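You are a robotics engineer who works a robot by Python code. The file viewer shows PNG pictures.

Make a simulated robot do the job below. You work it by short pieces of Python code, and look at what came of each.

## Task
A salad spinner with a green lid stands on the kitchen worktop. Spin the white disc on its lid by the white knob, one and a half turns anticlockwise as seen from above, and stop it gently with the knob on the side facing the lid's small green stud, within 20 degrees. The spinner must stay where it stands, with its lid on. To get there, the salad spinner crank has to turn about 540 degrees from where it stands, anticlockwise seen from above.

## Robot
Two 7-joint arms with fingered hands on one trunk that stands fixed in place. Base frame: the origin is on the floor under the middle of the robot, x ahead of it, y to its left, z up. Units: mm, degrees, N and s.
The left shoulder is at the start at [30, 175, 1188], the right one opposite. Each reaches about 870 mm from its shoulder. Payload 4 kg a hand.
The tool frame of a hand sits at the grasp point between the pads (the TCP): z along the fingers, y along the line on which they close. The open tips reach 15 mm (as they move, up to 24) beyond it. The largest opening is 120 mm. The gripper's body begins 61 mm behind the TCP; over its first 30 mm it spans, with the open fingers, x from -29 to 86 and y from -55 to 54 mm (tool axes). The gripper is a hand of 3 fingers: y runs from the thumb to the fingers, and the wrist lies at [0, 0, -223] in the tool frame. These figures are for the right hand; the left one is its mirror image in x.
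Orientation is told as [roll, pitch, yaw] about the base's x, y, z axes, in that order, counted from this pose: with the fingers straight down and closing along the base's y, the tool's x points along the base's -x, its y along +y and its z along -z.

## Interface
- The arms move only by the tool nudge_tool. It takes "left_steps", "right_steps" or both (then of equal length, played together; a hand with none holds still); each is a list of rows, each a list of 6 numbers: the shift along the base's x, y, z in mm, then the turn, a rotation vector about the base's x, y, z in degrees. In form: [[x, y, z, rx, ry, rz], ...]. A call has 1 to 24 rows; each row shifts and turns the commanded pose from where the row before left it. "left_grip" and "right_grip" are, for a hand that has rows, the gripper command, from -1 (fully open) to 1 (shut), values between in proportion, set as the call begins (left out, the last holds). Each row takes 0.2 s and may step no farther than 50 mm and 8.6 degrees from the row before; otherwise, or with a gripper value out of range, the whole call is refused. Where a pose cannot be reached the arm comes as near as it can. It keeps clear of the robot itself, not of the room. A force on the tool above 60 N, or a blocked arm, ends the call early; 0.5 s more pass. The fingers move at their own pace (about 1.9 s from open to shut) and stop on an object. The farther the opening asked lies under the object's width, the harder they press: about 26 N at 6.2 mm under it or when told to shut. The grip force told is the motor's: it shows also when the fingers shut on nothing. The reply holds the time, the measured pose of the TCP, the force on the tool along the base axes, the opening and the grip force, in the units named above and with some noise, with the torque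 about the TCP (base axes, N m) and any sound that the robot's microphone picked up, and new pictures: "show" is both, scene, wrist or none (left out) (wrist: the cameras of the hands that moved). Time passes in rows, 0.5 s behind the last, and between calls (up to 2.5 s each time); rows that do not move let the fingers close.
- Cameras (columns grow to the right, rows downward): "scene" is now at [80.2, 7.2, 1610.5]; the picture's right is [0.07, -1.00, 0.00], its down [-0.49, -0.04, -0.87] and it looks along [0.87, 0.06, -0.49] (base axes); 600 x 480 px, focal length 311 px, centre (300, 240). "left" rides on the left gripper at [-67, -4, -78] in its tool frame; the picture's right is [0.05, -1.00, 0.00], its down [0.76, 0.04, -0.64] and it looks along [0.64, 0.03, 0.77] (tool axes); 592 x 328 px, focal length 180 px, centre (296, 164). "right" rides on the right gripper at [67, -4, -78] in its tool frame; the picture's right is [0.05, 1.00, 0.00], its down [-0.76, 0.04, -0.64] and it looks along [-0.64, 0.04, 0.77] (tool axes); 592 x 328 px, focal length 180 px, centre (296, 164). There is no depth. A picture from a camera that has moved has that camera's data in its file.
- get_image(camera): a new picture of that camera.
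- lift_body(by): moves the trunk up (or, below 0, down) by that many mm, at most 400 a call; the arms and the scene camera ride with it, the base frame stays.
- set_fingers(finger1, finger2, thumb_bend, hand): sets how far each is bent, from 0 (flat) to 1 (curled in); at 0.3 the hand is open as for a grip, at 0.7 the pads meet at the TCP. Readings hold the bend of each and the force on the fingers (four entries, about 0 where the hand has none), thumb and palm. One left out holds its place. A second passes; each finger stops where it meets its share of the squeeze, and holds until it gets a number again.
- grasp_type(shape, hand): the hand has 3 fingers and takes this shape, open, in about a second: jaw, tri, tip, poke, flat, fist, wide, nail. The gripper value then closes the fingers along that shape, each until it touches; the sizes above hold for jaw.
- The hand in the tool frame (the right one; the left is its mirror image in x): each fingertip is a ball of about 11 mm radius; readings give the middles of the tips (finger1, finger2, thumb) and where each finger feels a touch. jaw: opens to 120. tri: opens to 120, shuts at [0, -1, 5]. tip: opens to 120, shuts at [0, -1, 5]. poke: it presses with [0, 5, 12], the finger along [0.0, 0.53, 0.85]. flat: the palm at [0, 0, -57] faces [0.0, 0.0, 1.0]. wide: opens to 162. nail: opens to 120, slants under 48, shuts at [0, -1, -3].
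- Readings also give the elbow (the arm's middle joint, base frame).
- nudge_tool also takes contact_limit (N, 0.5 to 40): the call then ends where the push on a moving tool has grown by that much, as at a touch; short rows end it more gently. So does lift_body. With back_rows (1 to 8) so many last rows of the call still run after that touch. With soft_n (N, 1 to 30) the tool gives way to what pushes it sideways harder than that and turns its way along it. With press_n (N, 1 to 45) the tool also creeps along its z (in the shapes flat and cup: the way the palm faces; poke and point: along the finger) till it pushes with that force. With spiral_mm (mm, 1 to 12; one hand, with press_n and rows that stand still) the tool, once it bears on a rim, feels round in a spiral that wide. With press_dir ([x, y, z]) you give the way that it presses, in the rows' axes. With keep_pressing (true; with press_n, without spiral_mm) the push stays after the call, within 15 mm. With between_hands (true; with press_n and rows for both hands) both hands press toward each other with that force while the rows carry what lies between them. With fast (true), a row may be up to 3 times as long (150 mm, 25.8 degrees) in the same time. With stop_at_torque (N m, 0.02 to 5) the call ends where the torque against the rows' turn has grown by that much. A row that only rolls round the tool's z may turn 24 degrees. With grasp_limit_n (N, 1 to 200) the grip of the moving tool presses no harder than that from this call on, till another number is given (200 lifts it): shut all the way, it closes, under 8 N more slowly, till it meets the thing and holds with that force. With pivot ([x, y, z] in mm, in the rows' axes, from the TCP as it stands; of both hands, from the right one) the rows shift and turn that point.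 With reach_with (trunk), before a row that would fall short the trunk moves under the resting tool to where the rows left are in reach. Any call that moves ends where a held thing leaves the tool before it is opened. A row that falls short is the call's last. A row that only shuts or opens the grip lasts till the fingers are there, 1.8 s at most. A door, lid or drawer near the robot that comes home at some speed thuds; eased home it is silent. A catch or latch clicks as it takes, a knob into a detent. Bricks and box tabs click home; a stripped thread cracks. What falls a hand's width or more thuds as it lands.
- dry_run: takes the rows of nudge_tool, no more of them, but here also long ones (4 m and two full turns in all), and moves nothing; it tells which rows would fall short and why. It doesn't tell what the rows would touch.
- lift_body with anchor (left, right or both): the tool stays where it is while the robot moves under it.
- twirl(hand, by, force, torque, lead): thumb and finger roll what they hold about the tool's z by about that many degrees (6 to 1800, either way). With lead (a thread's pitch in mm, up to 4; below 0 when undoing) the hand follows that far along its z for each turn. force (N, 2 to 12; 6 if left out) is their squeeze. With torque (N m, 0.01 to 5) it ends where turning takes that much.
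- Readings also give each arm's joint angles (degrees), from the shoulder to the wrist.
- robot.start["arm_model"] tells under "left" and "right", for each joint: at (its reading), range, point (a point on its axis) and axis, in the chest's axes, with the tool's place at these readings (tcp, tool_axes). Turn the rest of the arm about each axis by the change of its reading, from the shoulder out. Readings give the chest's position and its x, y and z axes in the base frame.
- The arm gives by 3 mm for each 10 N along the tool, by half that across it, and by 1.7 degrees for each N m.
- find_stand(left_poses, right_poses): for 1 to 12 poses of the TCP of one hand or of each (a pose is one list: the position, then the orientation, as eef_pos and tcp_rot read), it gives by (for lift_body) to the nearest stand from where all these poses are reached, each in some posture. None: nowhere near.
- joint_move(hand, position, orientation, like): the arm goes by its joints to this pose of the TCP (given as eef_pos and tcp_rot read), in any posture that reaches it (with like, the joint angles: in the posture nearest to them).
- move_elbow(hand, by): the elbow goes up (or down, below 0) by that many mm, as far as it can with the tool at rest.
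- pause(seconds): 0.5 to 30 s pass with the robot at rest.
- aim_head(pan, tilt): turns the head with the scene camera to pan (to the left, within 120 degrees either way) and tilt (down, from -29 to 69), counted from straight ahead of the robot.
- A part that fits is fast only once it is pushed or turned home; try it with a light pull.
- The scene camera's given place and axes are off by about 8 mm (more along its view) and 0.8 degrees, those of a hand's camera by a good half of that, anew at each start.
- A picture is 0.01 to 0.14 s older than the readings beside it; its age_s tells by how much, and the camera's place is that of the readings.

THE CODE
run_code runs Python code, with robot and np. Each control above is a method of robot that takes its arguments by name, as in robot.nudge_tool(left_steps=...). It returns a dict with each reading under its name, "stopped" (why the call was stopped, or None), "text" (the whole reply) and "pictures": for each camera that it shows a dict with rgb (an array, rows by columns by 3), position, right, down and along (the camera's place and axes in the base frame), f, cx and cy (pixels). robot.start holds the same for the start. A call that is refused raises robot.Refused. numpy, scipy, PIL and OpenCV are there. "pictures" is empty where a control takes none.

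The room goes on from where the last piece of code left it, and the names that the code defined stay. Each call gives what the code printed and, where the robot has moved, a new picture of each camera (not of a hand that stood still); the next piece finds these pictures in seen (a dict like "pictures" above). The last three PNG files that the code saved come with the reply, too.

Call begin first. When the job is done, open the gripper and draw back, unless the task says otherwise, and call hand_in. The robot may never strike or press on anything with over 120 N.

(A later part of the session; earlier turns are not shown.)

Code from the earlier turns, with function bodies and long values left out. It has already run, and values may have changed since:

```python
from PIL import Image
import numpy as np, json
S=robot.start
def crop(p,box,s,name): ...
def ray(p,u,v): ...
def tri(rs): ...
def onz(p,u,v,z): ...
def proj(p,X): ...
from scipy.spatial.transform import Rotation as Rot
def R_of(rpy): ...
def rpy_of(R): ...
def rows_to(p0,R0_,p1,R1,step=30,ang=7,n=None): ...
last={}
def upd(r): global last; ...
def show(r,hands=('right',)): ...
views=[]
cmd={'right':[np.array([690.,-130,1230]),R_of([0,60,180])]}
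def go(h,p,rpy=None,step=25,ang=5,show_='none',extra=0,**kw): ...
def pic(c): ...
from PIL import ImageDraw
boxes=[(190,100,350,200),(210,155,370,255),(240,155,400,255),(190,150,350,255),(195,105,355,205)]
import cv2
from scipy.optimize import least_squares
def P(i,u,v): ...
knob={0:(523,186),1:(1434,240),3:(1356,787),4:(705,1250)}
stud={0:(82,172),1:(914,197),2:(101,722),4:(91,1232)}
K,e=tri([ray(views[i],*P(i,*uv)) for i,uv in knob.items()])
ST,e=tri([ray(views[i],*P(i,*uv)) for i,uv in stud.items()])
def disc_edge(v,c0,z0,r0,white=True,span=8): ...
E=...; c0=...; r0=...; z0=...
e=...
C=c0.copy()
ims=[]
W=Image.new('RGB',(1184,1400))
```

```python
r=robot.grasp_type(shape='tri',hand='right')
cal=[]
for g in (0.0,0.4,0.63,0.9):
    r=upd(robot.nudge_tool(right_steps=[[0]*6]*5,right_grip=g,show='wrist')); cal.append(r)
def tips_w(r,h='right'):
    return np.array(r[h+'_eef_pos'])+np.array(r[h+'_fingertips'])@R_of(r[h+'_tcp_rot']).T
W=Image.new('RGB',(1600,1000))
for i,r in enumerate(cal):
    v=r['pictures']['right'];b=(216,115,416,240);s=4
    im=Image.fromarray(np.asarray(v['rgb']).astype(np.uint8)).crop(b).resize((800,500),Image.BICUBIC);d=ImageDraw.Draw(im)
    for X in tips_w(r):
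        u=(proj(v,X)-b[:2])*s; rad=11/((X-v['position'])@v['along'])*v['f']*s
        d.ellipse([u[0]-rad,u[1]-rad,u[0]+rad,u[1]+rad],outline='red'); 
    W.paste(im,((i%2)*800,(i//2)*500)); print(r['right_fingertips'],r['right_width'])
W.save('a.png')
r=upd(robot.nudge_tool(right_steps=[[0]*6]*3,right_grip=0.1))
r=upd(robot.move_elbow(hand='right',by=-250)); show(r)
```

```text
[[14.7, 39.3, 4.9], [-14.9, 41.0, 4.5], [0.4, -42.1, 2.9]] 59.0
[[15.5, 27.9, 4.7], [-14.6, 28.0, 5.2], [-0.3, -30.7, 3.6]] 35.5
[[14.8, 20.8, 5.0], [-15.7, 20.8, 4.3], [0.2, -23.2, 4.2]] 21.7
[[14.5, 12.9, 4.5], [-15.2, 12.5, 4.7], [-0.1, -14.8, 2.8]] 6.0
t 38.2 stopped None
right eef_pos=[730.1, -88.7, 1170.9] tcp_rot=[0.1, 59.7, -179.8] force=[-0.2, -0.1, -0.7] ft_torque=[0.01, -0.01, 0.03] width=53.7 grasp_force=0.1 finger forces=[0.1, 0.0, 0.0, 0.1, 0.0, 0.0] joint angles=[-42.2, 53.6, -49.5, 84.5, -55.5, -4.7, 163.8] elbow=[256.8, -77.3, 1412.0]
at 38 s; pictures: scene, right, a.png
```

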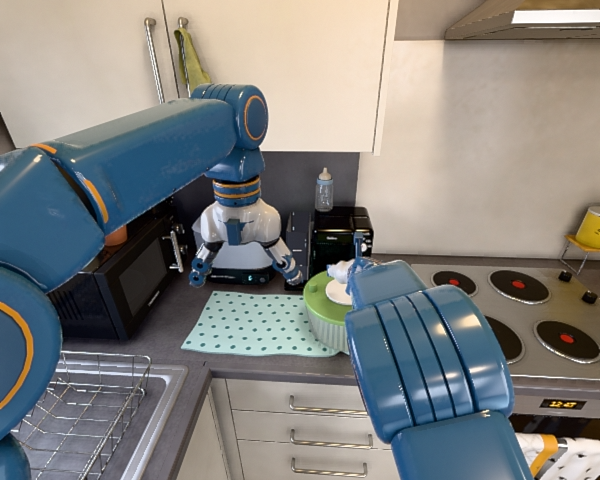

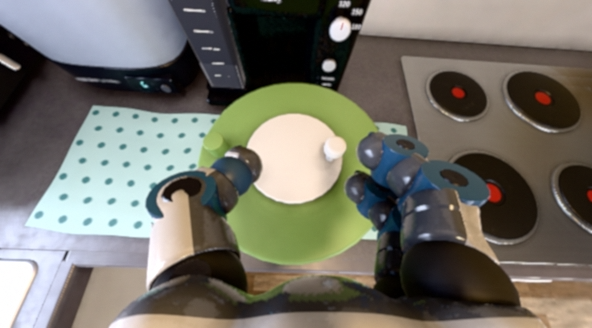

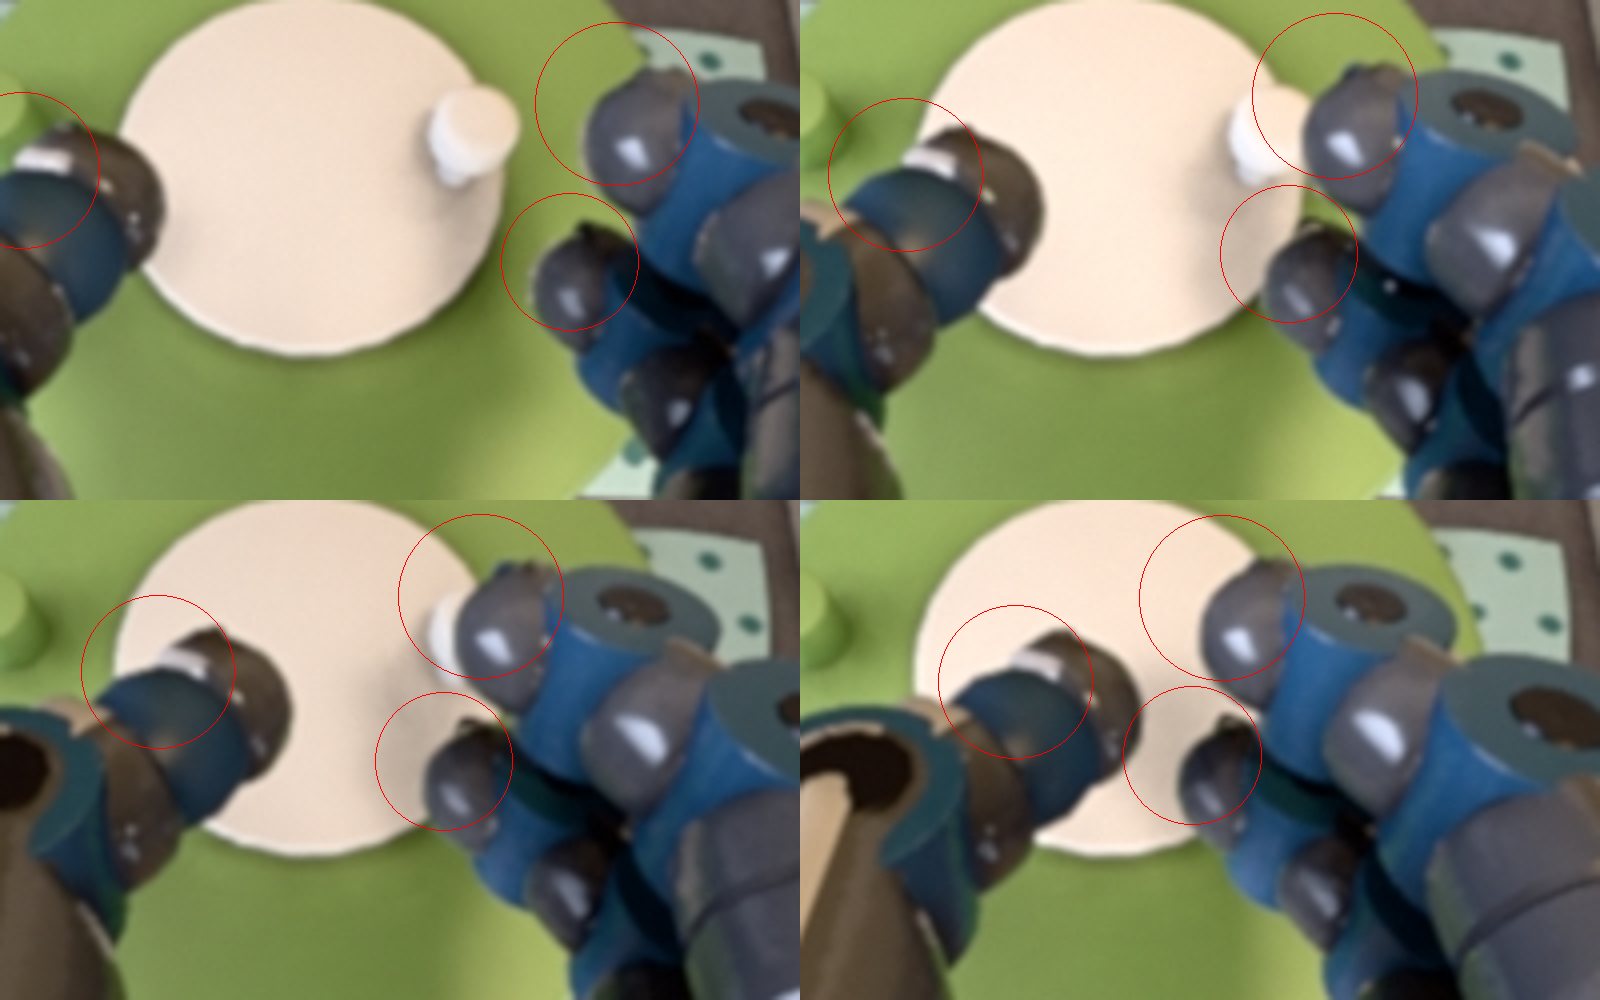

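```python
AM=S['arm_model']
def fk(h,q,chest=None):
    m=AM[h];T=np.eye(4);pts=[]
    for i in range(7):
        a=np.array(m['axis'][i]);p=np.array(m['point'][i]);pts.append((T@np.r_[p,1])[:3])
        Ri=Rot.from_rotvec(a/np.linalg.norm(a)*np.radians(q[i]-m['at'][i])).as_matrix()
        Ti=np.eye(4);Ti[:3,:3]=Ri;Ti[:3,3]=p-Ri@p;T=T@Ti
    ch=np.array(last['chest position'] if chest is None else chest)
    return (T@np.r_[m['tcp'],1])[:3]+ch, T[:3,:3]@np.array(m['tool_axes']).T, np.array(pts)+ch
p,R,pts=fk('right',last['right_joint angles']);print(p,rpy_of(R),pts[3],last['chest position'])
def ik(h,p,R,q0,w=0.002):
    lo,hi=np.array(AM[h]['range']).T
    def f(q):
        pp,RR,_=fk(h,q);return np.r_[pp-p,Rot.from_matrix(RR@R.T).as_rotvec(degrees=True)*3,w*(q-q0)]
    s=least_squares(f,np.clip(q0,lo+1,hi-1),bounds=(lo,hi));return s.x,np.linalg.norm(s.fun[:6])
rng=np.random.default_rng(0);lo,hi=np.array(AM['right']['range']).T
sol=[]
for k in range(60):
    q,e=ik('right',np.array([787,-82,1088.]),R_of([0,56,180]),rng.uniform(lo,hi)*.7)
    if e<.5: sol.append((fk('right',q)[2][3],q))
for el,q in sorted(sol,key=lambda s:s[0][2]): print(el,q)
```

```text
[ 729.9  -89.3 1171.8] [   0.    59.8 -179.9] [ 257.9  -77.4 1415.2] [1.3, 0.1, 1189.1]
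[ 353.5 -264.2 1192.1] [ 20.4  82.7  75.7  64.6  44.9 -55.5 -34.5]
[ 352.2 -263.4 1220.4] [ 18.4  77.1  65.4  64.6  51.3 -50.7 -29.1]
[ 351.6 -262.2 1228.8] [  17.6   75.5   62.2   64.6 -126.8   49.2  152.4]
[ 351.1 -260.4 1236.5] [ 16.8  74.1  59.2  64.6  55.  -47.7 -26.2]
[ 350.5 -258.7 1242.7] [ 16.   72.9  56.7  64.6  56.4 -46.5 -25.1]
[ 350.3 -258.  1245. ] [ 15.7  72.5  55.8  64.6  56.9 -46.1 -24.7]
[ 349.9 -256.6 1249.2] [ 15.2  71.7  54.1  64.6  57.9 -45.2 -23.9]
[ 307.7    3.5 1249.6] [ -40.4   90.7  -89.2   64.6  -71.8  -32.5 -134.9]
[ 308.4   -6.6 1271.3] [-40.   85.7 -80.8  64.6 102.6  27.2  42.1]
[ 346.6 -242.9 1277.5] [ 10.4  66.8  41.3  64.6  64.9 -38.9 -18.8]
[ 346.1 -241.  1280.5] [  9.8  66.3  39.8  64.6  65.7 -38.2 -18.2]
[ 345.8 -239.7 1282.4] [  9.3  66.   38.8  64.6  66.2 -37.7 -17.9]
[ 345.8 -239.7 1282.4] [  9.3  66.   38.8  64.6  66.2 -37.7 -17.9]
[ 345.3 -237.4 1285.6] [  8.6  65.5  37.1  64.6  67.1 -36.9 -17.3]
[ 344.9 -235.6 1288.1] [   8.    65.1   35.7   64.6 -112.2   36.2  163.2]
[ 342.6 -224.4 1300.8] [  4.7  63.2  28.3  64.6  71.6 -32.6 -14.5]
[ 342.2 -222.3 1302.9] [  4.   62.9  27.   64.6  72.3 -31.9 -14.1]
[ 342.  -221.5 1303.7] [  3.8  62.8  26.5  64.6  72.6 -31.7 -13.9]
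[ 342.  -221.3 1303.9] [  3.7  62.8  26.3  64.6  72.7 -31.6 -13.9]
[ 341.1 -217.1 1307.7] [  2.5  62.3  23.8  64.6  74.  -30.4 -13.2]
[ 340.2 -212.3 1311.7] [  1.1  61.8  20.9  64.6  75.5 -29.  -12.4]
[ 313.5  -49.8 1317.8] [-35.1  73.2 -57.3  64.6  82.3  12.8  40.3]
[ 313.6  -50.1 1318.1] [-35.   73.1 -57.1  64.6  82.1  12.7  40.4]
[ 337.  -195.8 1323. ] [ -3.6  60.6  11.5  64.6  80.5 -24.5 -10.3]
[ 315.9  -66.6 1327.6] [-32.5  69.9 -49.6  64.6  70.    8.5  46.1]
[ 335.4 -186.8 1327.8] [ -6.   60.3   6.7  64.6  83.2 -22.2  -9.5]
[ 334.7 -183.  1329.6] [ -7.   60.2   4.7  64.6  84.4 -21.3  -9.2]
[ 334.6 -182.5 1329.8] [ -7.2  60.2   4.4  64.6  84.6 -21.1  -9.1]
[ 317.4  -77.4 1332.3] [-30.7  68.  -44.7  64.6  56.3   6.   55.8]
[ 318.5  -84.3 1334.8] [-29.4  67.  -41.7  64.6  42.3   4.8  67.3]
[ 331.7 -166.2 1335.9] [-11.4  60.1  -3.9  64.6  90.  -17.1  -8.6]
[ 319.1  -88.5 1336.1] [-28.7  66.4 -39.8  64.6  30.6   4.2  77.6]
[ 319.2  -89.6 1336.4] [-28.5  66.2 -39.3  64.6  26.9   4.   80.9]
[ 319.7  -92.5 1337.2] [ -27.9   65.8  -38.    64.6 -163.6   -3.8  -89.6]
[ 319.7  -92.5 1337.2] [ -27.9   65.8  -38.    64.6 -163.7   -3.8  -89.6]
[ 320.2  -95.8 1338. ] [-27.3  65.4 -36.6  64.6   3.7   3.7 101.9]
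[ 320.4  -97.4 1338.4] [-27.   65.2 -35.9  64.6  -2.9   3.7 108. ]
[ 320.9 -100.2 1338.9] [-26.4  64.8 -34.7  64.6 -13.7   3.7 117.9]
[ 321.3 -103.3 1339.5] [-25.8  64.4 -33.3  64.6 -24.9   4.  128. ]
[ 329.  -150.3 1339.6] [-15.4  60.6 -11.6  64.6  96.4 -13.4  -9.4]
[ 321.9 -107.1 1340.1] [-25.1  64.  -31.6  64.6 -36.4   4.4 138.2]
[ 322.1 -108.2 1340.3] [-24.8  63.9 -31.1  64.6 -39.3   4.6 140.8]
[ 322.2 -108.5 1340.3] [-24.8  63.8 -31.   64.6 -40.1   4.6 141.4]
[ 322.8 -112.3 1340.8] [-24.   63.4 -29.3  64.6 -48.7   5.3 148.7]
at 38 s; pictures: none, as the robot has not moved
```

```python
r=go('right',(730,-90,1230)); r=go('right',(620,-260,1280)); show(r)
qd=np.array([20.4,82.7,75.7,64.6,44.9,-55.5,-34.5])
pt=np.array([660,-200,1250.])
q,e=ik('right',pt,R_of([0,56,180]),qd,w=.01);print(q,e,fk('right',q)[2][3])
try:
    r=upd(robot.joint_move(hand='right',position=list(pt),orientation=[0,56,180],like=[float(x) for x in q])); show(r)
    cmd['right']=[pt,R_of([0,56,180])]
except robot.Refused as ex: print('refused',ex)
```

```text
t 41.6 stopped None
right eef_pos=[621.2, -260.0, 1280.4] tcp_rot=[0.2, 59.8, -179.8] force=[-0.1, 0.1, 0.8] ft_torque=[0.02, -0.02, 0.01] width=53.8 grasp_force=0.1 finger forces=[0.1, 0.0, 0.0, 0.0, 0.1, 0.0] joint angles=[-12.7, 12.4, -16.4, 103.0, -54.0, 6.6, 127.7] elbow=[134.2, -268.1, 1489.5]
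[ 45.1  62.8  95.3  95.9  62.3 -70.5 -38.9] 0.0016102753016265135 [ 263.9 -400.9 1271.9]
t 45.3 stopped None
right eef_pos=[661.1, -199.6, 1249.1] tcp_rot=[0.2, 55.9, 179.9] force=[0.4, -0.7, 0.0] ft_torque=[-0.01, -0.01, -0.05] width=53.8 grasp_force=0.1 finger forces=[0.0, 0.1, 0.0, 0.0, 0.1, 0.1] joint angles=[45.2, 59.5, 92.3, 95.7, 64.6, -67.7, -37.3] elbow=[258.3, -402.3, 1289.7]
at 45 s; pictures: scene, right
```

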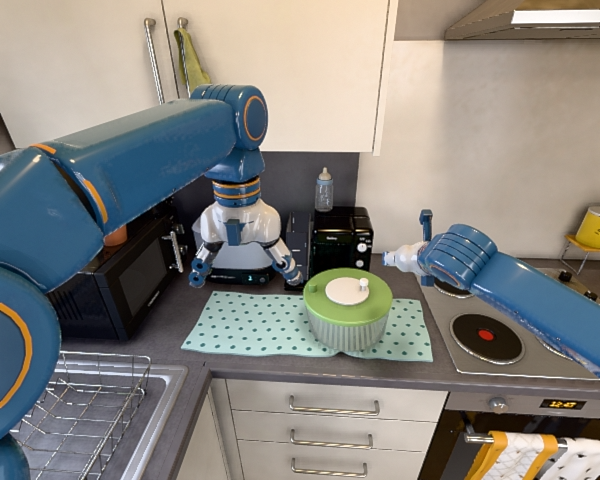

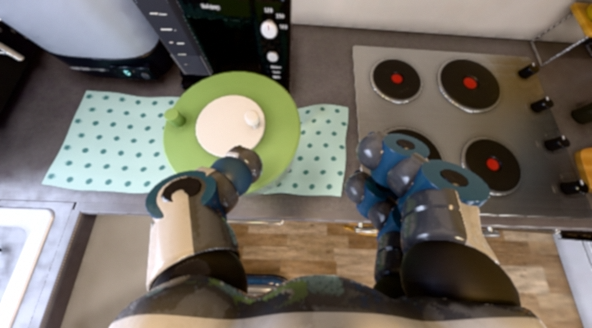

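```python
cmd['left']=[np.array(last['left_eef_pos']),R_of([0,0,0])]
r=go('left',(450,230,1334))
calv=[]
def Rroll(rpy,roll): return rpy_of(R_of(rpy)@Rot.from_euler('z',roll,degrees=True).as_matrix())
plan=[((740,-85,1180),[0,56,180]),((750,-110,1175),[0,56,220]),((700,-120,1180),[0,78,195]),((740,-50,1190),Rroll([0,56,180],25)),((740,-125,1190),Rroll([0,56,180],-25)),((745,-70,1180),[0,56,155]),((730,-85,1170),[0,40,180]),((700,-100,1150),[0,56,180])]
for i,(p,o) in enumerate(plan):
    r=go('right',p,o,extra=4,**({'right_grip':-1} if i==0 else {}))
    print(r['right_eef_pos'],r['right_tcp_rot'],r['right_joint angles'],r['right_force'])
    if r['stopped']: break
    g=robot.get_image(camera='right'); v=g['pictures']['right'] if 'pictures' in g else g
    calv.append((r,v))
W=Image.new('RGB',(1184,328*4))
for i,(r,v) in enumerate(calv): W.paste(Image.fromarray(np.asarray(v['rgb']).astype(np.uint8)),((i%2)*592,(i//2)*328))
W.save('a.png')
```

```text
[740.2, -84.9, 1180.1] [0.3, 56.0, 180.0] [23.2, 71.7, 79.1, 77.4, 52.4, -65.2, -32.3] [-0.1, -0.3, 0.4]
[749.9, -111.1, 1175.0] [0.1, 56.1, -139.8] [30.6, 77.8, 92.7, 59.8, 95.7, -53.6, -106.9] [-0.8, 0.6, -1.0]
[700.0, -120.8, 1179.8] [-0.1, 77.9, -165.0] [47.0, 85.6, 92.3, 101.5, 28.8, -47.5, -38.0] [0.8, 0.4, -0.1]
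[739.7, -49.3, 1189.6] [-31.7, 48.8, 140.3] [18.3, 86.5, 98.5, 74.2, 36.4, -77.8, -17.9] [0.1, -0.5, 1.0]
[739.4, -126.1, 1189.5] [32.2, 48.5, -140.1] [28.5, 76.8, 90.4, 78.3, 48.4, -69.4, -66.4] [-0.4, 0.0, -0.2]
[744.8, -70.3, 1179.5] [0.3, 55.9, 155.1] [7.7, 82.8, 87.0, 60.4, 31.6, -88.2, -21.8] [-0.1, 0.0, 0.5]
[728.2, -84.9, 1170.0] [0.2, 40.1, -179.9] [16.7, 81.5, 97.6, 63.2, 53.1, -84.0, -51.7] [-0.1, 1.5, 1.5]
[699.5, -101.0, 1149.5] [0.2, 55.9, 180.0] [32.2, 86.1, 95.0, 91.7, 37.8, -78.4, -37.1] [-0.1, -0.7, -0.1]
at 66 s; pictures: scene, right, left, a.png
```

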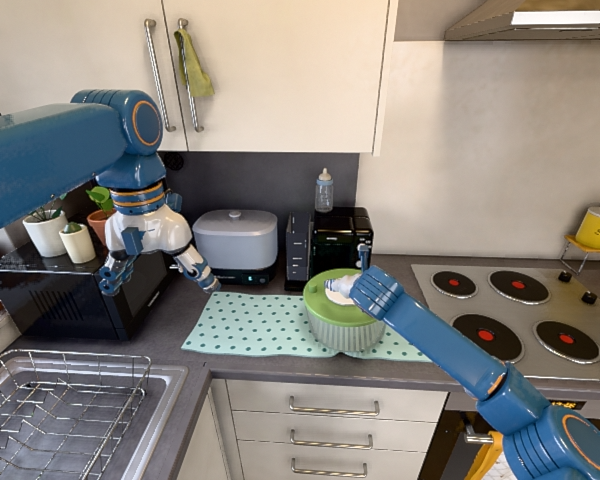

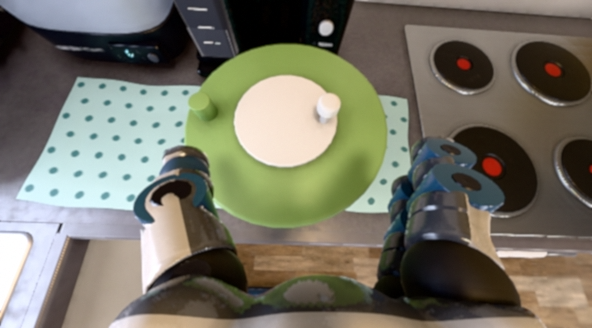

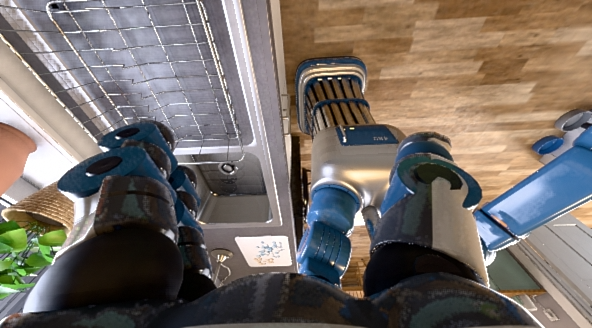

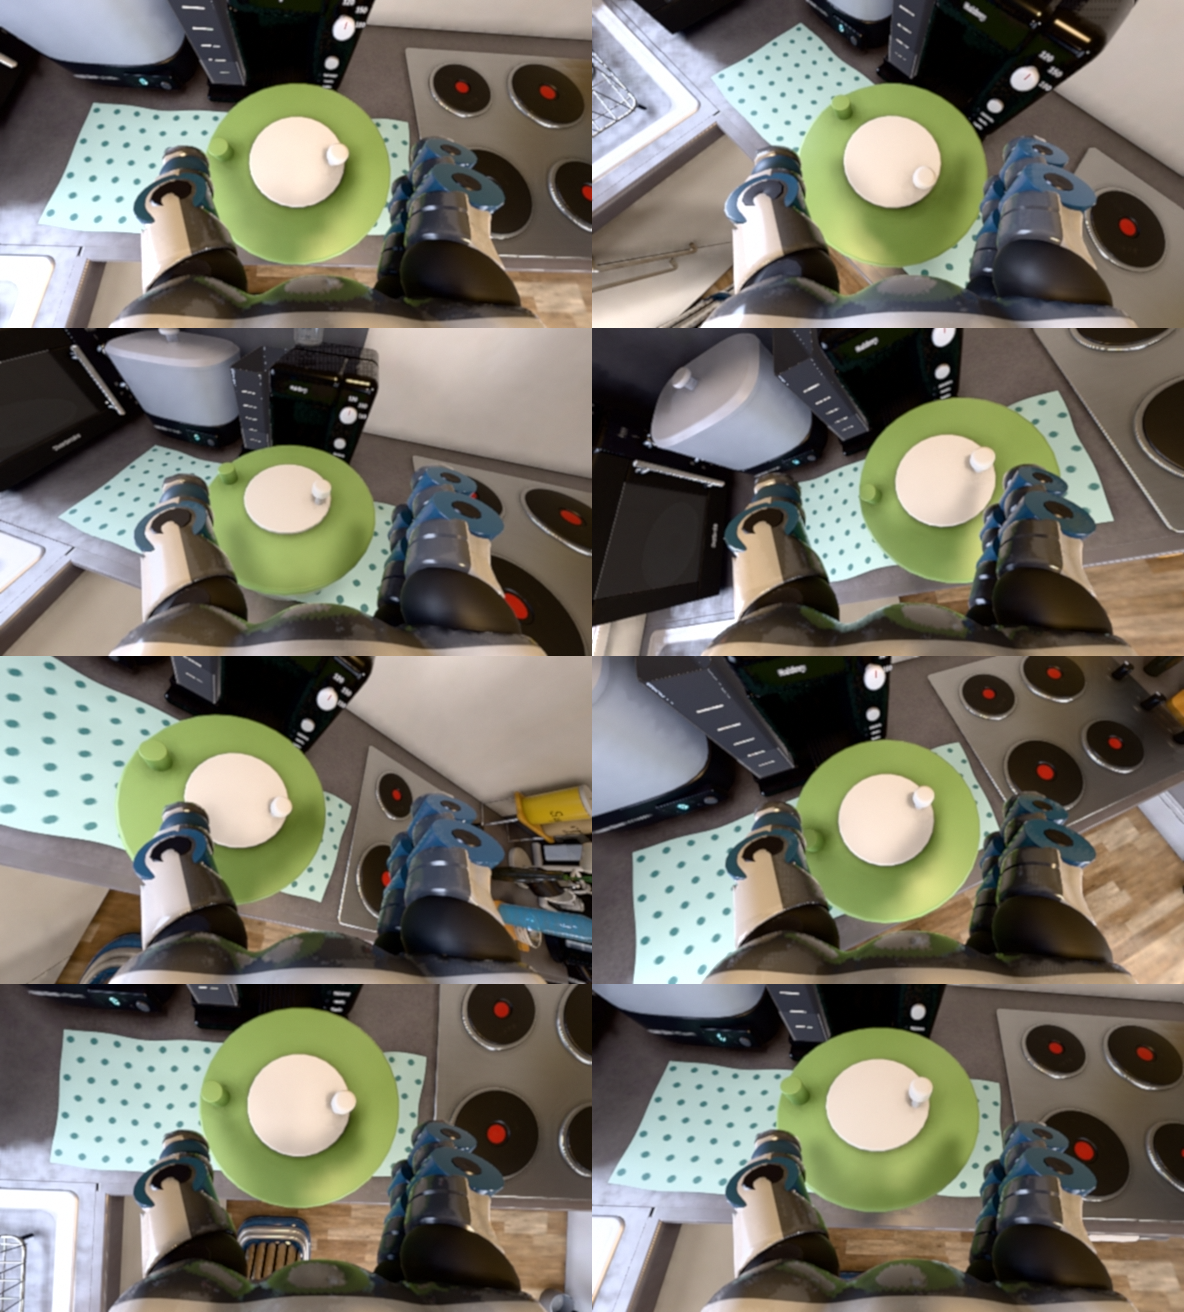

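```python
allv=views+[v for r,v in calv]
def corr(v,x):
    Rc=np.array([v['right'],v['down'],v['along']],float).T
    w=dict(v);w['position']=np.asarray(v['position'])+Rc@x[:3]
    Rn=Rc@Rot.from_rotvec(np.radians(x[3:6])).as_matrix()
    w['right'],w['down'],w['along']=Rn.T
    return w
def onz_v(p,uv,z):
    d=p['along'][None]+np.outer((uv[:,0]-p['cx'])/p['f'],p['right'])+np.outer((uv[:,1]-p['cy'])/p['f'],p['down'])
    return p['position']+d*((z-p['position'][2])/d[:,2])[:,None]
def red_dots(v):
    img=np.asarray(v['rgb']).astype(int);m=((img[...,0]>130)&(img[...,0]>img[...,1]*2.6)&(img[...,0]>img[...,2]*2.6)).astype(np.uint8)
    n,l,st,ce=cv2.connectedComponentsWithStats(m)
    return [ce[i]+.5 for i in range(1,n) if st[i,4]>25 and st[i,0]>0 and st[i,0]+st[i,2]<591 and st[i,1]>0]
cx=np.zeros(6);D=np.array([*C,1059.7,60.2])
for it in range(3):
    E=[disc_edge(corr(v,cx),D[:2],D[2],D[3],span=12 if it==0 else 6) for v in allv]
    def res(x):
        o=[np.linalg.norm(onz_v(corr(v,x[:6]),e,x[8])[:,:2]-x[6:8],axis=1)-x[9] for v,e in zip(allv,E)]
        return np.r_[np.concatenate(o),x[:3]/5*2,x[3:6]/.45*2]
    s=least_squares(res,np.r_[cx,D],loss='soft_l1',f_scale=1);cx=s.x[:6];D=s.x[6:]
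    print([len(e) for e in E],np.round(cx,2).tolist(),D,np.std(res(s.x)[:-6]))
for v,e in zip(allv,E):
    q=onz_v(corr(v,cx),e,D[2])[:,:2]
    print(least_squares(lambda x:np.linalg.norm(q-x[:2],axis=1)-x[2],[*D[:2],60],loss='soft_l1').x,[onz(corr(v,cx),*u,910) for u in red_dots(v)])
K,e=tri([ray(corr(views[i],cx),*P(i,*uv)) for i,uv in knob.items()]);print('knob',K,np.array(e))
ST,e=tri([ray(corr(views[i],cx),*P(i,*uv)) for i,uv in stud.items()]);print('stud',ST,np.array(e))
W=Image.new('RGB',(1600,1000))
for i,r in enumerate(cal):
    v=corr(r['pictures']['right'],cx);b=(216,115,416,240);s=4
    im=Image.fromarray(np.asarray(v['rgb']).astype(np.uint8)).crop(b).resize((800,500),Image.BICUBIC);d=ImageDraw.Draw(im)
    for X in tips_w(r):
        u=(proj(v,X)-b[:2])*s; rad=11/((X-v['position'])@v['along'])*v['f']*s
        d.ellipse([u[0]-rad,u[1]-rad,u[0]+rad,u[1]+rad],outline='red'); 
    W.paste(im,((i%2)*800,(i//2)*500))
W.save('a.png')
crop(calv[-1][1],(295,75,365,140),12,'b.png')
```

```text
[77, 89, 64, 63, 90, 90, 90, 88, 77, 74, 87, 90, 88] [-4.92, -3.6, -4.89, 0.3, -0.74, -0.36] [ 785.2  -81.9 1066.3   60. ] 1.2064677615074082
[83, 82, 66, 65, 85, 86, 90, 86, 81, 73, 84, 86, 84] [-5.52, -3.87, -5.06, 0.25, -0.61, -0.32] [ 785.3  -81.9 1066.1   60. ] 0.6304045918644099
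[83, 82, 65, 65, 85, 86, 90, 86, 81, 73, 84, 86, 84] [-5.45, -3.87, -5.05, 0.25, -0.62, -0.33] [ 785.3  -81.9 1066.1   60. ] 0.6336389860684045
[785.3 -81.2  60.2] [array([1049.2, -501. ,  910. ]), array([1048.3, -729.2,  910. ]), array([ 787.6, -730.1,  910. ])]
[785.  -81.8  60.3] [array([1047.2, -502.5,  910. ]), array([1046.9, -730.4,  910. ]), array([ 786.4, -731.2,  910. ])]
[785.  -81.7  60. ] [array([1045.7, -503.1,  910. ]), array([1045.1, -730.8,  910. ]), array([ 784.6, -504.4,  910. ])]
[785.8 -82.6  59.7] [array([1046.7, -503.8,  910. ]), array([1046.5, -733.1,  910. ])]
[785.  -81.9  60.1] [array([1048.1, -502.5,  910. ]), array([1047.3, -729.8,  910. ])]
[785.8 -81.6  60.1] [array([1047.4, -501.6,  910. ]), array([1047.1, -729.3,  910. ])]
[785.5 -82.4  59.6] [array([1046.3, -501.2,  910. ])]
[785.2 -82.1  60. ] [array([1050.4, -730.8,  910. ]), array([ 789.1, -507.9,  910. ])]
[785.5 -82.   60.1] []
[785.7 -81.7  60. ] [array([1047.1, -502.3,  910. ]), array([ 786. , -497.9,  910. ])]
[785.4 -82.7  60.3] [array([1048.3, -736.1,  910. ]), array([1048.7, -507. ,  910. ]), array([ 786.3, -735. ,  910. ]), array([ 785.5, -506.2,  910. ])]
[784.7 -82.3  59.8] [array([1045.8, -503.7,  910. ]), array([ 784. , -503.2,  910. ])]
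[785.  -81.6  60.2] [array([1049.1, -504.8,  910. ]), array([1047.9, -733.4,  910. ]), array([ 785.7, -505.1,  910. ])]
knob [ 783.3 -124.9 1101.9] [1.1 0.1 0.7 0.5]
stud [ 791.9   13.8 1078.7] [0.4 0.2 0.4 0.6]
at 66 s; pictures: a.png, b.png
```

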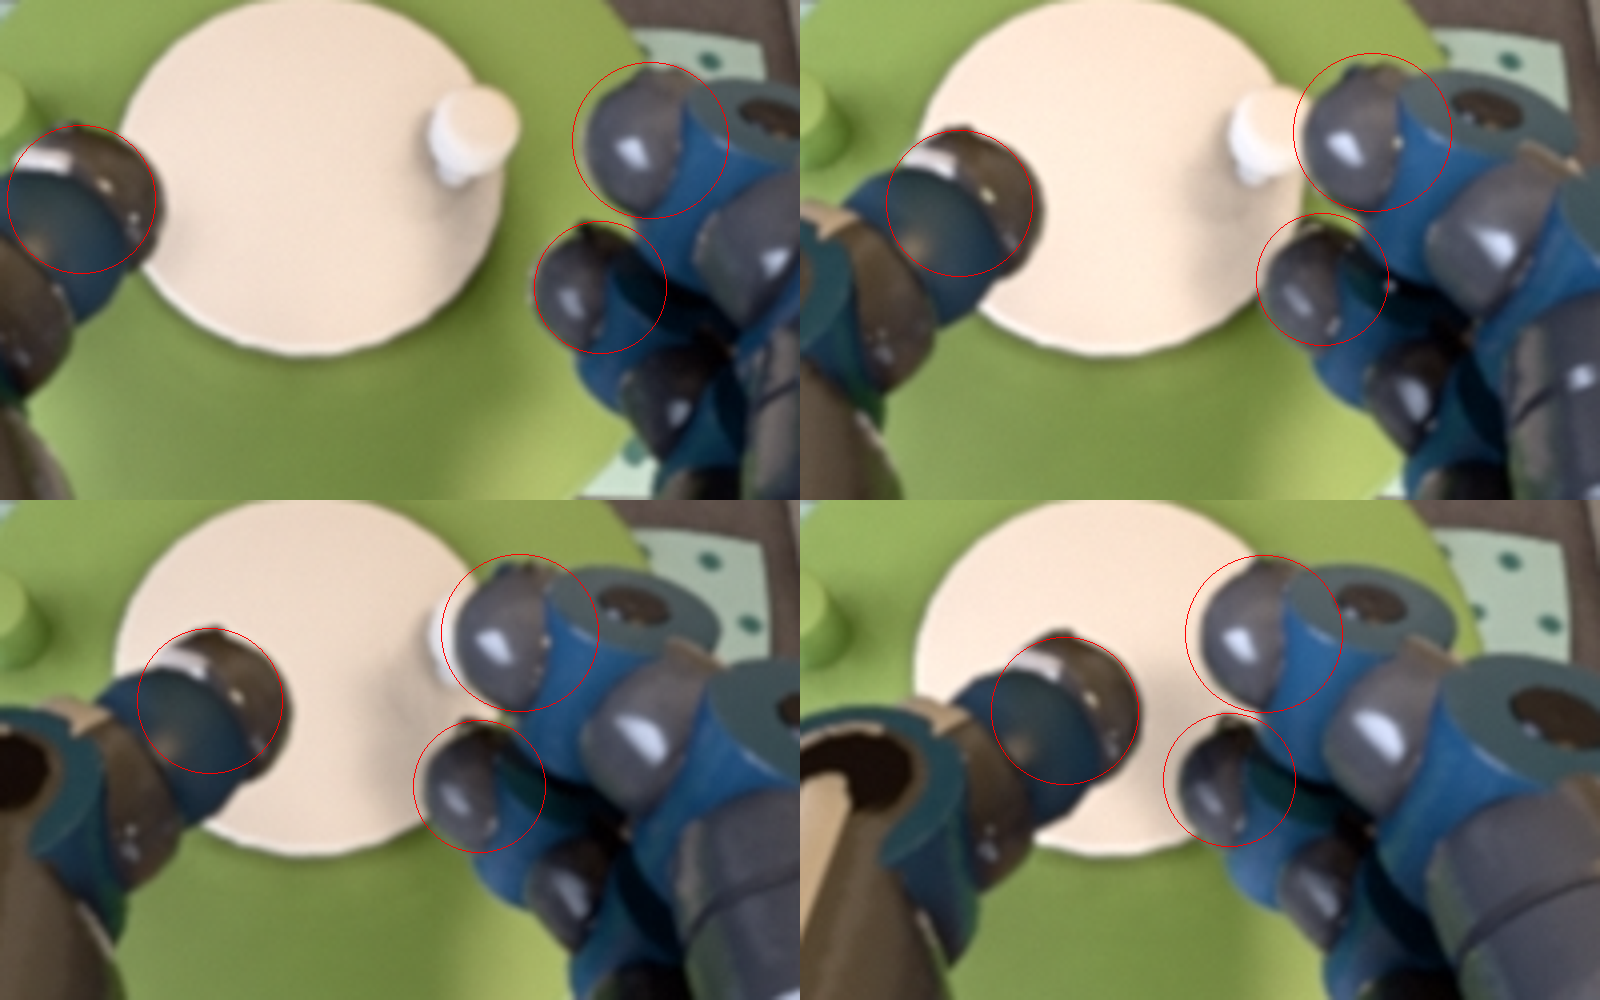

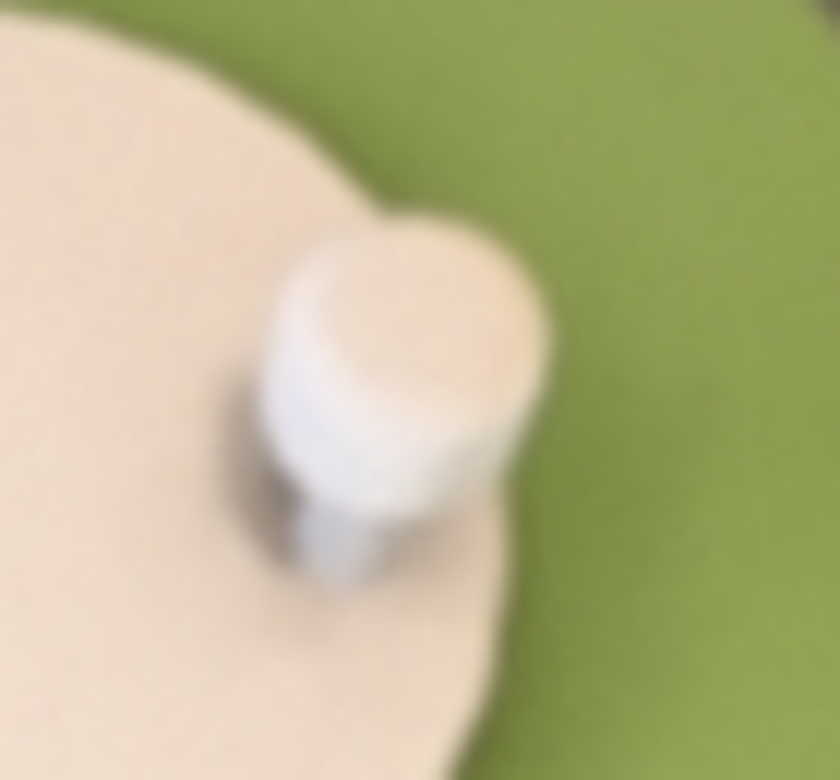

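```python
C=D[:2].copy()
v=corr(calv[-1][1],cx)
def zat(u,w):
    zs=np.arange(1050,1115,.25);e=[np.linalg.norm(proj(v,[K[0],K[1],z])-[u,w]) for z in zs];return zs[np.argmin(e)],min(e)
for u,w in ((432,315),(378,408),(340,540)): print(zat(295+u/12,75+w/12))
b=(295,75,365,140);s=12
im=Image.fromarray(np.asarray(v['rgb']).astype(np.uint8)).crop(b).resize((840,780),Image.BICUBIC);d=ImageDraw.Draw(im)
for z,rad in ((1102,11),(1087,11),(1068,4.5)):
    pts=[tuple((proj(v,[K[0]+rad*np.cos(t),K[1]+rad*np.sin(t),z])-b[:2])*s) for t in np.linspace(0,6.283,50)]
    d.line(pts,fill='red')
im.save('b.png')
Rk=np.linalg.norm(K[:2]-C);a0=np.degrees(np.arctan2(*(K[:2]-C)[::-1]));aS=np.degrees(np.arctan2(*(ST[:2]-C)[::-1]));print(Rk,a0,aS)
for tilt in (46,50,53,56):
    p0,Ra=cmd['right']
    pg=np.array([K[0]-4,K[1],1094])
    rows=rows_to(p0,Ra,pg,R_of([0,tilt,180]),n=3)
    an=np.radians(a0+np.arange(0,361,20));pp=np.c_[np.cos(an),np.sin(an)]*Rk
    rows+=[[*map(float,dd),0,0,0,0] for dd in np.diff(pp,axis=0)]
    print(tilt,robot.dry_run(right_steps=rows)['text'])
```

```text
(np.float64(1104.25), np.float64(0.9348962526060853))
(np.float64(1090.0), np.float64(0.6737647227819268))
(np.float64(1068.0), np.float64(0.08400228192077551))
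43.066596169359286 -92.69551750711882 86.01508903044353
46 every row is in reach
right fingertips at the last pose, as now bent (base frame): [[793.0, -195.0, 1101.0], [772.0, -195.0, 1079.0], [781.0, -54.0, 1091.0]]
50 every row is in reach
right fingertips at the last pose, as now bent (base frame): [[793.0, -195.0, 1102.0], [773.0, -195.0, 1079.0], [782.0, -54.0, 1091.0]]
53 every row is in reach
right fingertips at the last pose, as now bent (base frame): [[792.0, -195.0, 1102.0], [774.0, -195.0, 1078.0], [782.0, -54.0, 1091.0]]
56 every row is in reach
right fingertips at the last pose, as now bent (base frame): [[792.0, -195.0, 1103.0], [775.0, -195.0, 1078.0], [782.0, -54.0, 1091.0]]
at 66 s; pictures: scene, b.png
```

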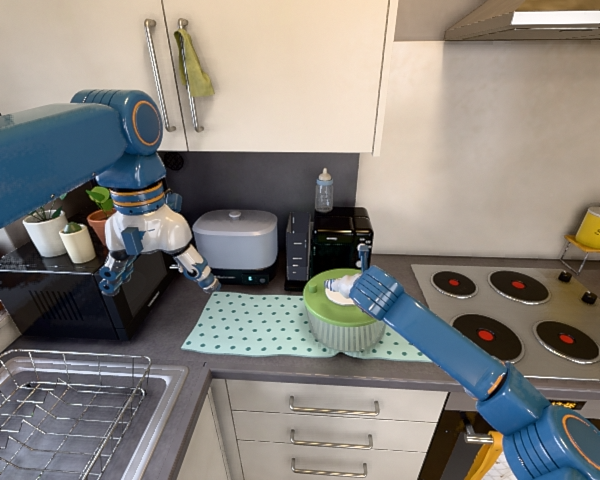

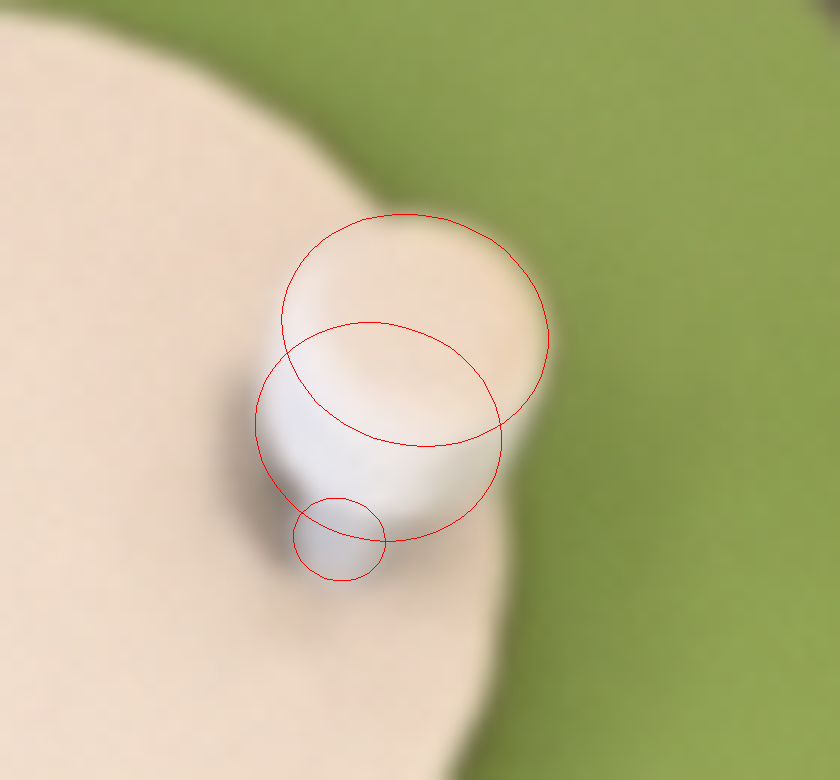

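```python
TILT=53
zt=R_of([0,TILT,180])[:,2]
G=np.array([K[0],K[1]+1.3,1096.5])-4.3*zt;print(G)
r=go('right',G+[0,0,50],[0,TILT,180],step=15,extra=3,right_grip=0.2);show(r)
r=go('right',G+[0,0,20],step=5,extra=2,contact_limit=4,show_='wrist');show(r)
def overlay(r,name,marks=(),b=(196,90,416,260),s=5):
    v=corr(r['pictures']['right'],cx)
    im=Image.fromarray(np.asarray(v['rgb']).astype(np.uint8)).crop(b);im=im.resize((im.width*s,im.height*s),Image.BICUBIC);d=ImageDraw.Draw(im)
    for c,rad in marks:
        d.line([tuple((proj(v,[c[0]+rad*np.cos(t),c[1]+rad*np.sin(t),c[2]])-b[:2])*s) for t in np.linspace(0,6.283,80)],fill='red')
    im.save(name)
overlay(r,'a.png',[([K[0],K[1],1103],11.3),([*C,1066],60)])
```

```text
[ 779.8 -123.6 1099.1]
t 68.4 stopped None
right eef_pos=[780.0, -124.7, 1148.6] tcp_rot=[0.3, 53.0, -180.0] force=[0.0, 0.6, 0.8] ft_torque=[0.0, 0.03, 0.0] width=47.2 grasp_force=0.1 finger forces=[0.0, 0.0, 0.0, 0.0, 0.0, 0.0] joint angles=[22.3, 84.6, 94.8, 63.3, 44.4, -67.0, -51.1] elbow=[350.0, -274.2, 1188.9]
t 70.2 stopped None
right eef_pos=[780.3, -124.6, 1117.5] tcp_rot=[0.3, 53.0, -180.0] force=[-0.2, 0.9, 0.5] ft_torque=[0.0, -0.01, -0.02] width=47.8 grasp_force=0.1 finger forces=[0.0, 0.0, 0.1, 0.0, 0.0, 0.1] joint angles=[24.4, 88.5, 95.0, 65.6, 40.5, -65.8, -49.8] elbow=[349.8, -278.7, 1166.8]
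at 70 s; pictures: scene, right, a.png
```

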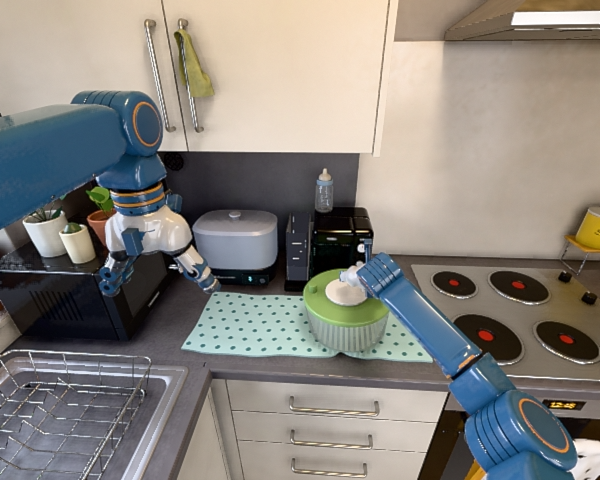

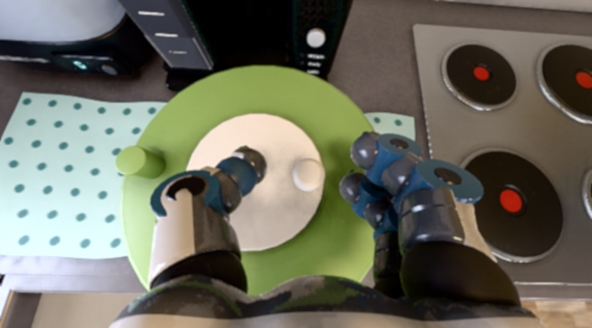

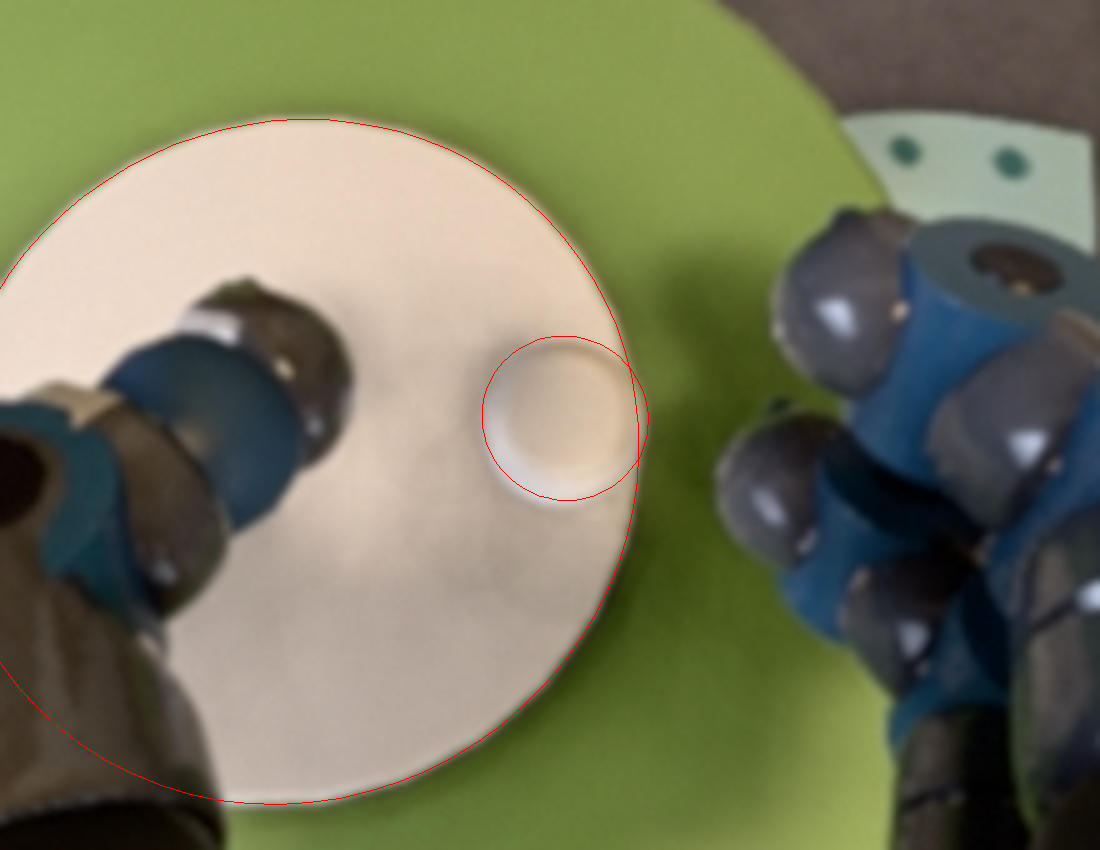

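```python
Gc=G+[-1,1.3,1.2]
r=go('right',Gc,step=4,extra=3,contact_limit=4,show_='wrist');show(r)
pre=r
if not r['stopped']:
    r=upd(robot.nudge_tool(right_steps=[[0]*6]*5,right_grip=0.55,grasp_limit_n=7));show(r)
    r=upd(robot.nudge_tool(right_steps=[[0]*6]*12,right_grip=1.0,grasp_limit_n=7,show='both'));show(r);print(r['text'])
overlay(r,'a.png',[([K[0],K[1],1103],11.3),([*C,1066],60)])
```

```text
t 72.0 stopped None
right eef_pos=[779.1, -123.3, 1099.7] tcp_rot=[0.3, 53.0, -180.0] force=[-1.0, 0.7, -0.6] ft_torque=[-0.01, -0.02, -0.03] width=47.8 grasp_force=0.1 finger forces=[0.1, 0.0, 0.0, 0.0, 0.1, 0.0] joint angles=[25.4, 89.8, 93.7, 66.7, 39.4, -64.7, -48.5] elbow=[346.4, -280.2, 1155.9]
t 74.2 stopped None
right eef_pos=[779.1, -123.4, 1099.8] tcp_rot=[0.3, 53.0, -180.0] force=[-1.0, 0.1, 0.4] ft_torque=[0.0, 0.01, -0.01] width=27.9 grasp_force=0.0 finger forces=[0.1, 0.1, 0.0, 0.1, 0.1, 0.0] joint angles=[25.4, 89.7, 93.7, 66.7, 39.4, -64.7, -48.5] elbow=[346.4, -280.2, 1155.9]
t 77.4 stopped None
right eef_pos=[779.4, -123.3, 1099.6] tcp_rot=[0.4, 53.1, 180.0] force=[0.4, -0.3, -0.8] ft_torque=[0.01, 0.0, -0.04] width=11.1 grasp_force=7.2 finger forces=[4.4, 2.4, 0.0, 0.0, 5.6, 0.0] joint angles=[25.4, 89.8, 93.7, 66.6, 39.4, -64.7, -48.5] elbow=[346.4, -280.2, 1155.9]
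t: 77.4
left_eef_pos: [447.5, 228.5, 1332.5]
left_tcp_rot: [0.0, 0.1, 0.0]
left_force: [-1.1, -0.2, 0.0]
left_mean force: [-0.05, 0.03, 0.06]
left_ft_torque: [-0.04, -0.02, -0.02]
left_width: 119.9
left_grasp_force: 0.0
left_shape: jaw
left_bend: [0.3, 0.3, 0.3]
left_finger forces: [0.1, 0.0, 0.0, 0.0, 0.0, 0.0]
left_fingertips: [[-15.1, 71.2, 4.5], [15.4, 70.5, 5.2], [0.1, -72.2, 2.2]]
left_joint angles: [-19.1, 14.8, -12.0, 73.0, -16.9, 94.9, 96.3]
left_elbow: [145.0, 252.4, 1496.4]
right_eef_pos: [779.4, -123.3, 1099.6]
right_tcp_rot: [0.4, 53.1, 180.0]
right_force: [0.4, -0.3, -0.8]
right_mean force: [0.44, 0.04, -0.06]
right_ft_torque: [0.01, 0.0, -0.04]
right_width: 11.1
right_grasp_force: 7.2
right_shape: tri
right_bend: [0.65, 0.72, 0.66]
right_finger forces: [4.4, 2.4, 0.0, 0.0, 5.6, 0.0]
right_fingertips: [[16.1, 17.5, 4.7], [-13.8, 14.9, 3.5], [-0.1, -17.9, 2.9]]
right_touch: [[9.4, 11.4, 6.6], [-8.4, 10.1, 5.1], [0.1, -7.6, 4.2]]
right_joint angles: [25.4, 89.8, 93.7, 66.6, 39.4, -64.7, -48.5]
right_elbow: [346.4, -280.2, 1155.9]
right joints allow a turn about the tool's z of: [250.0, -140.0]
trunk travel left (down, up): [-250.0, 290.0]
chest position: [0.9, -0.2, 1190.6]
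chest axes: [[1.0, 0.0, -0.0006], [0.0, 1.0, 0.0], [0.0006, 0.0, 1.0]]
head pan, tilt: [4.2, 29.4]
at 77 s; pictures: scene, right, a.png
```

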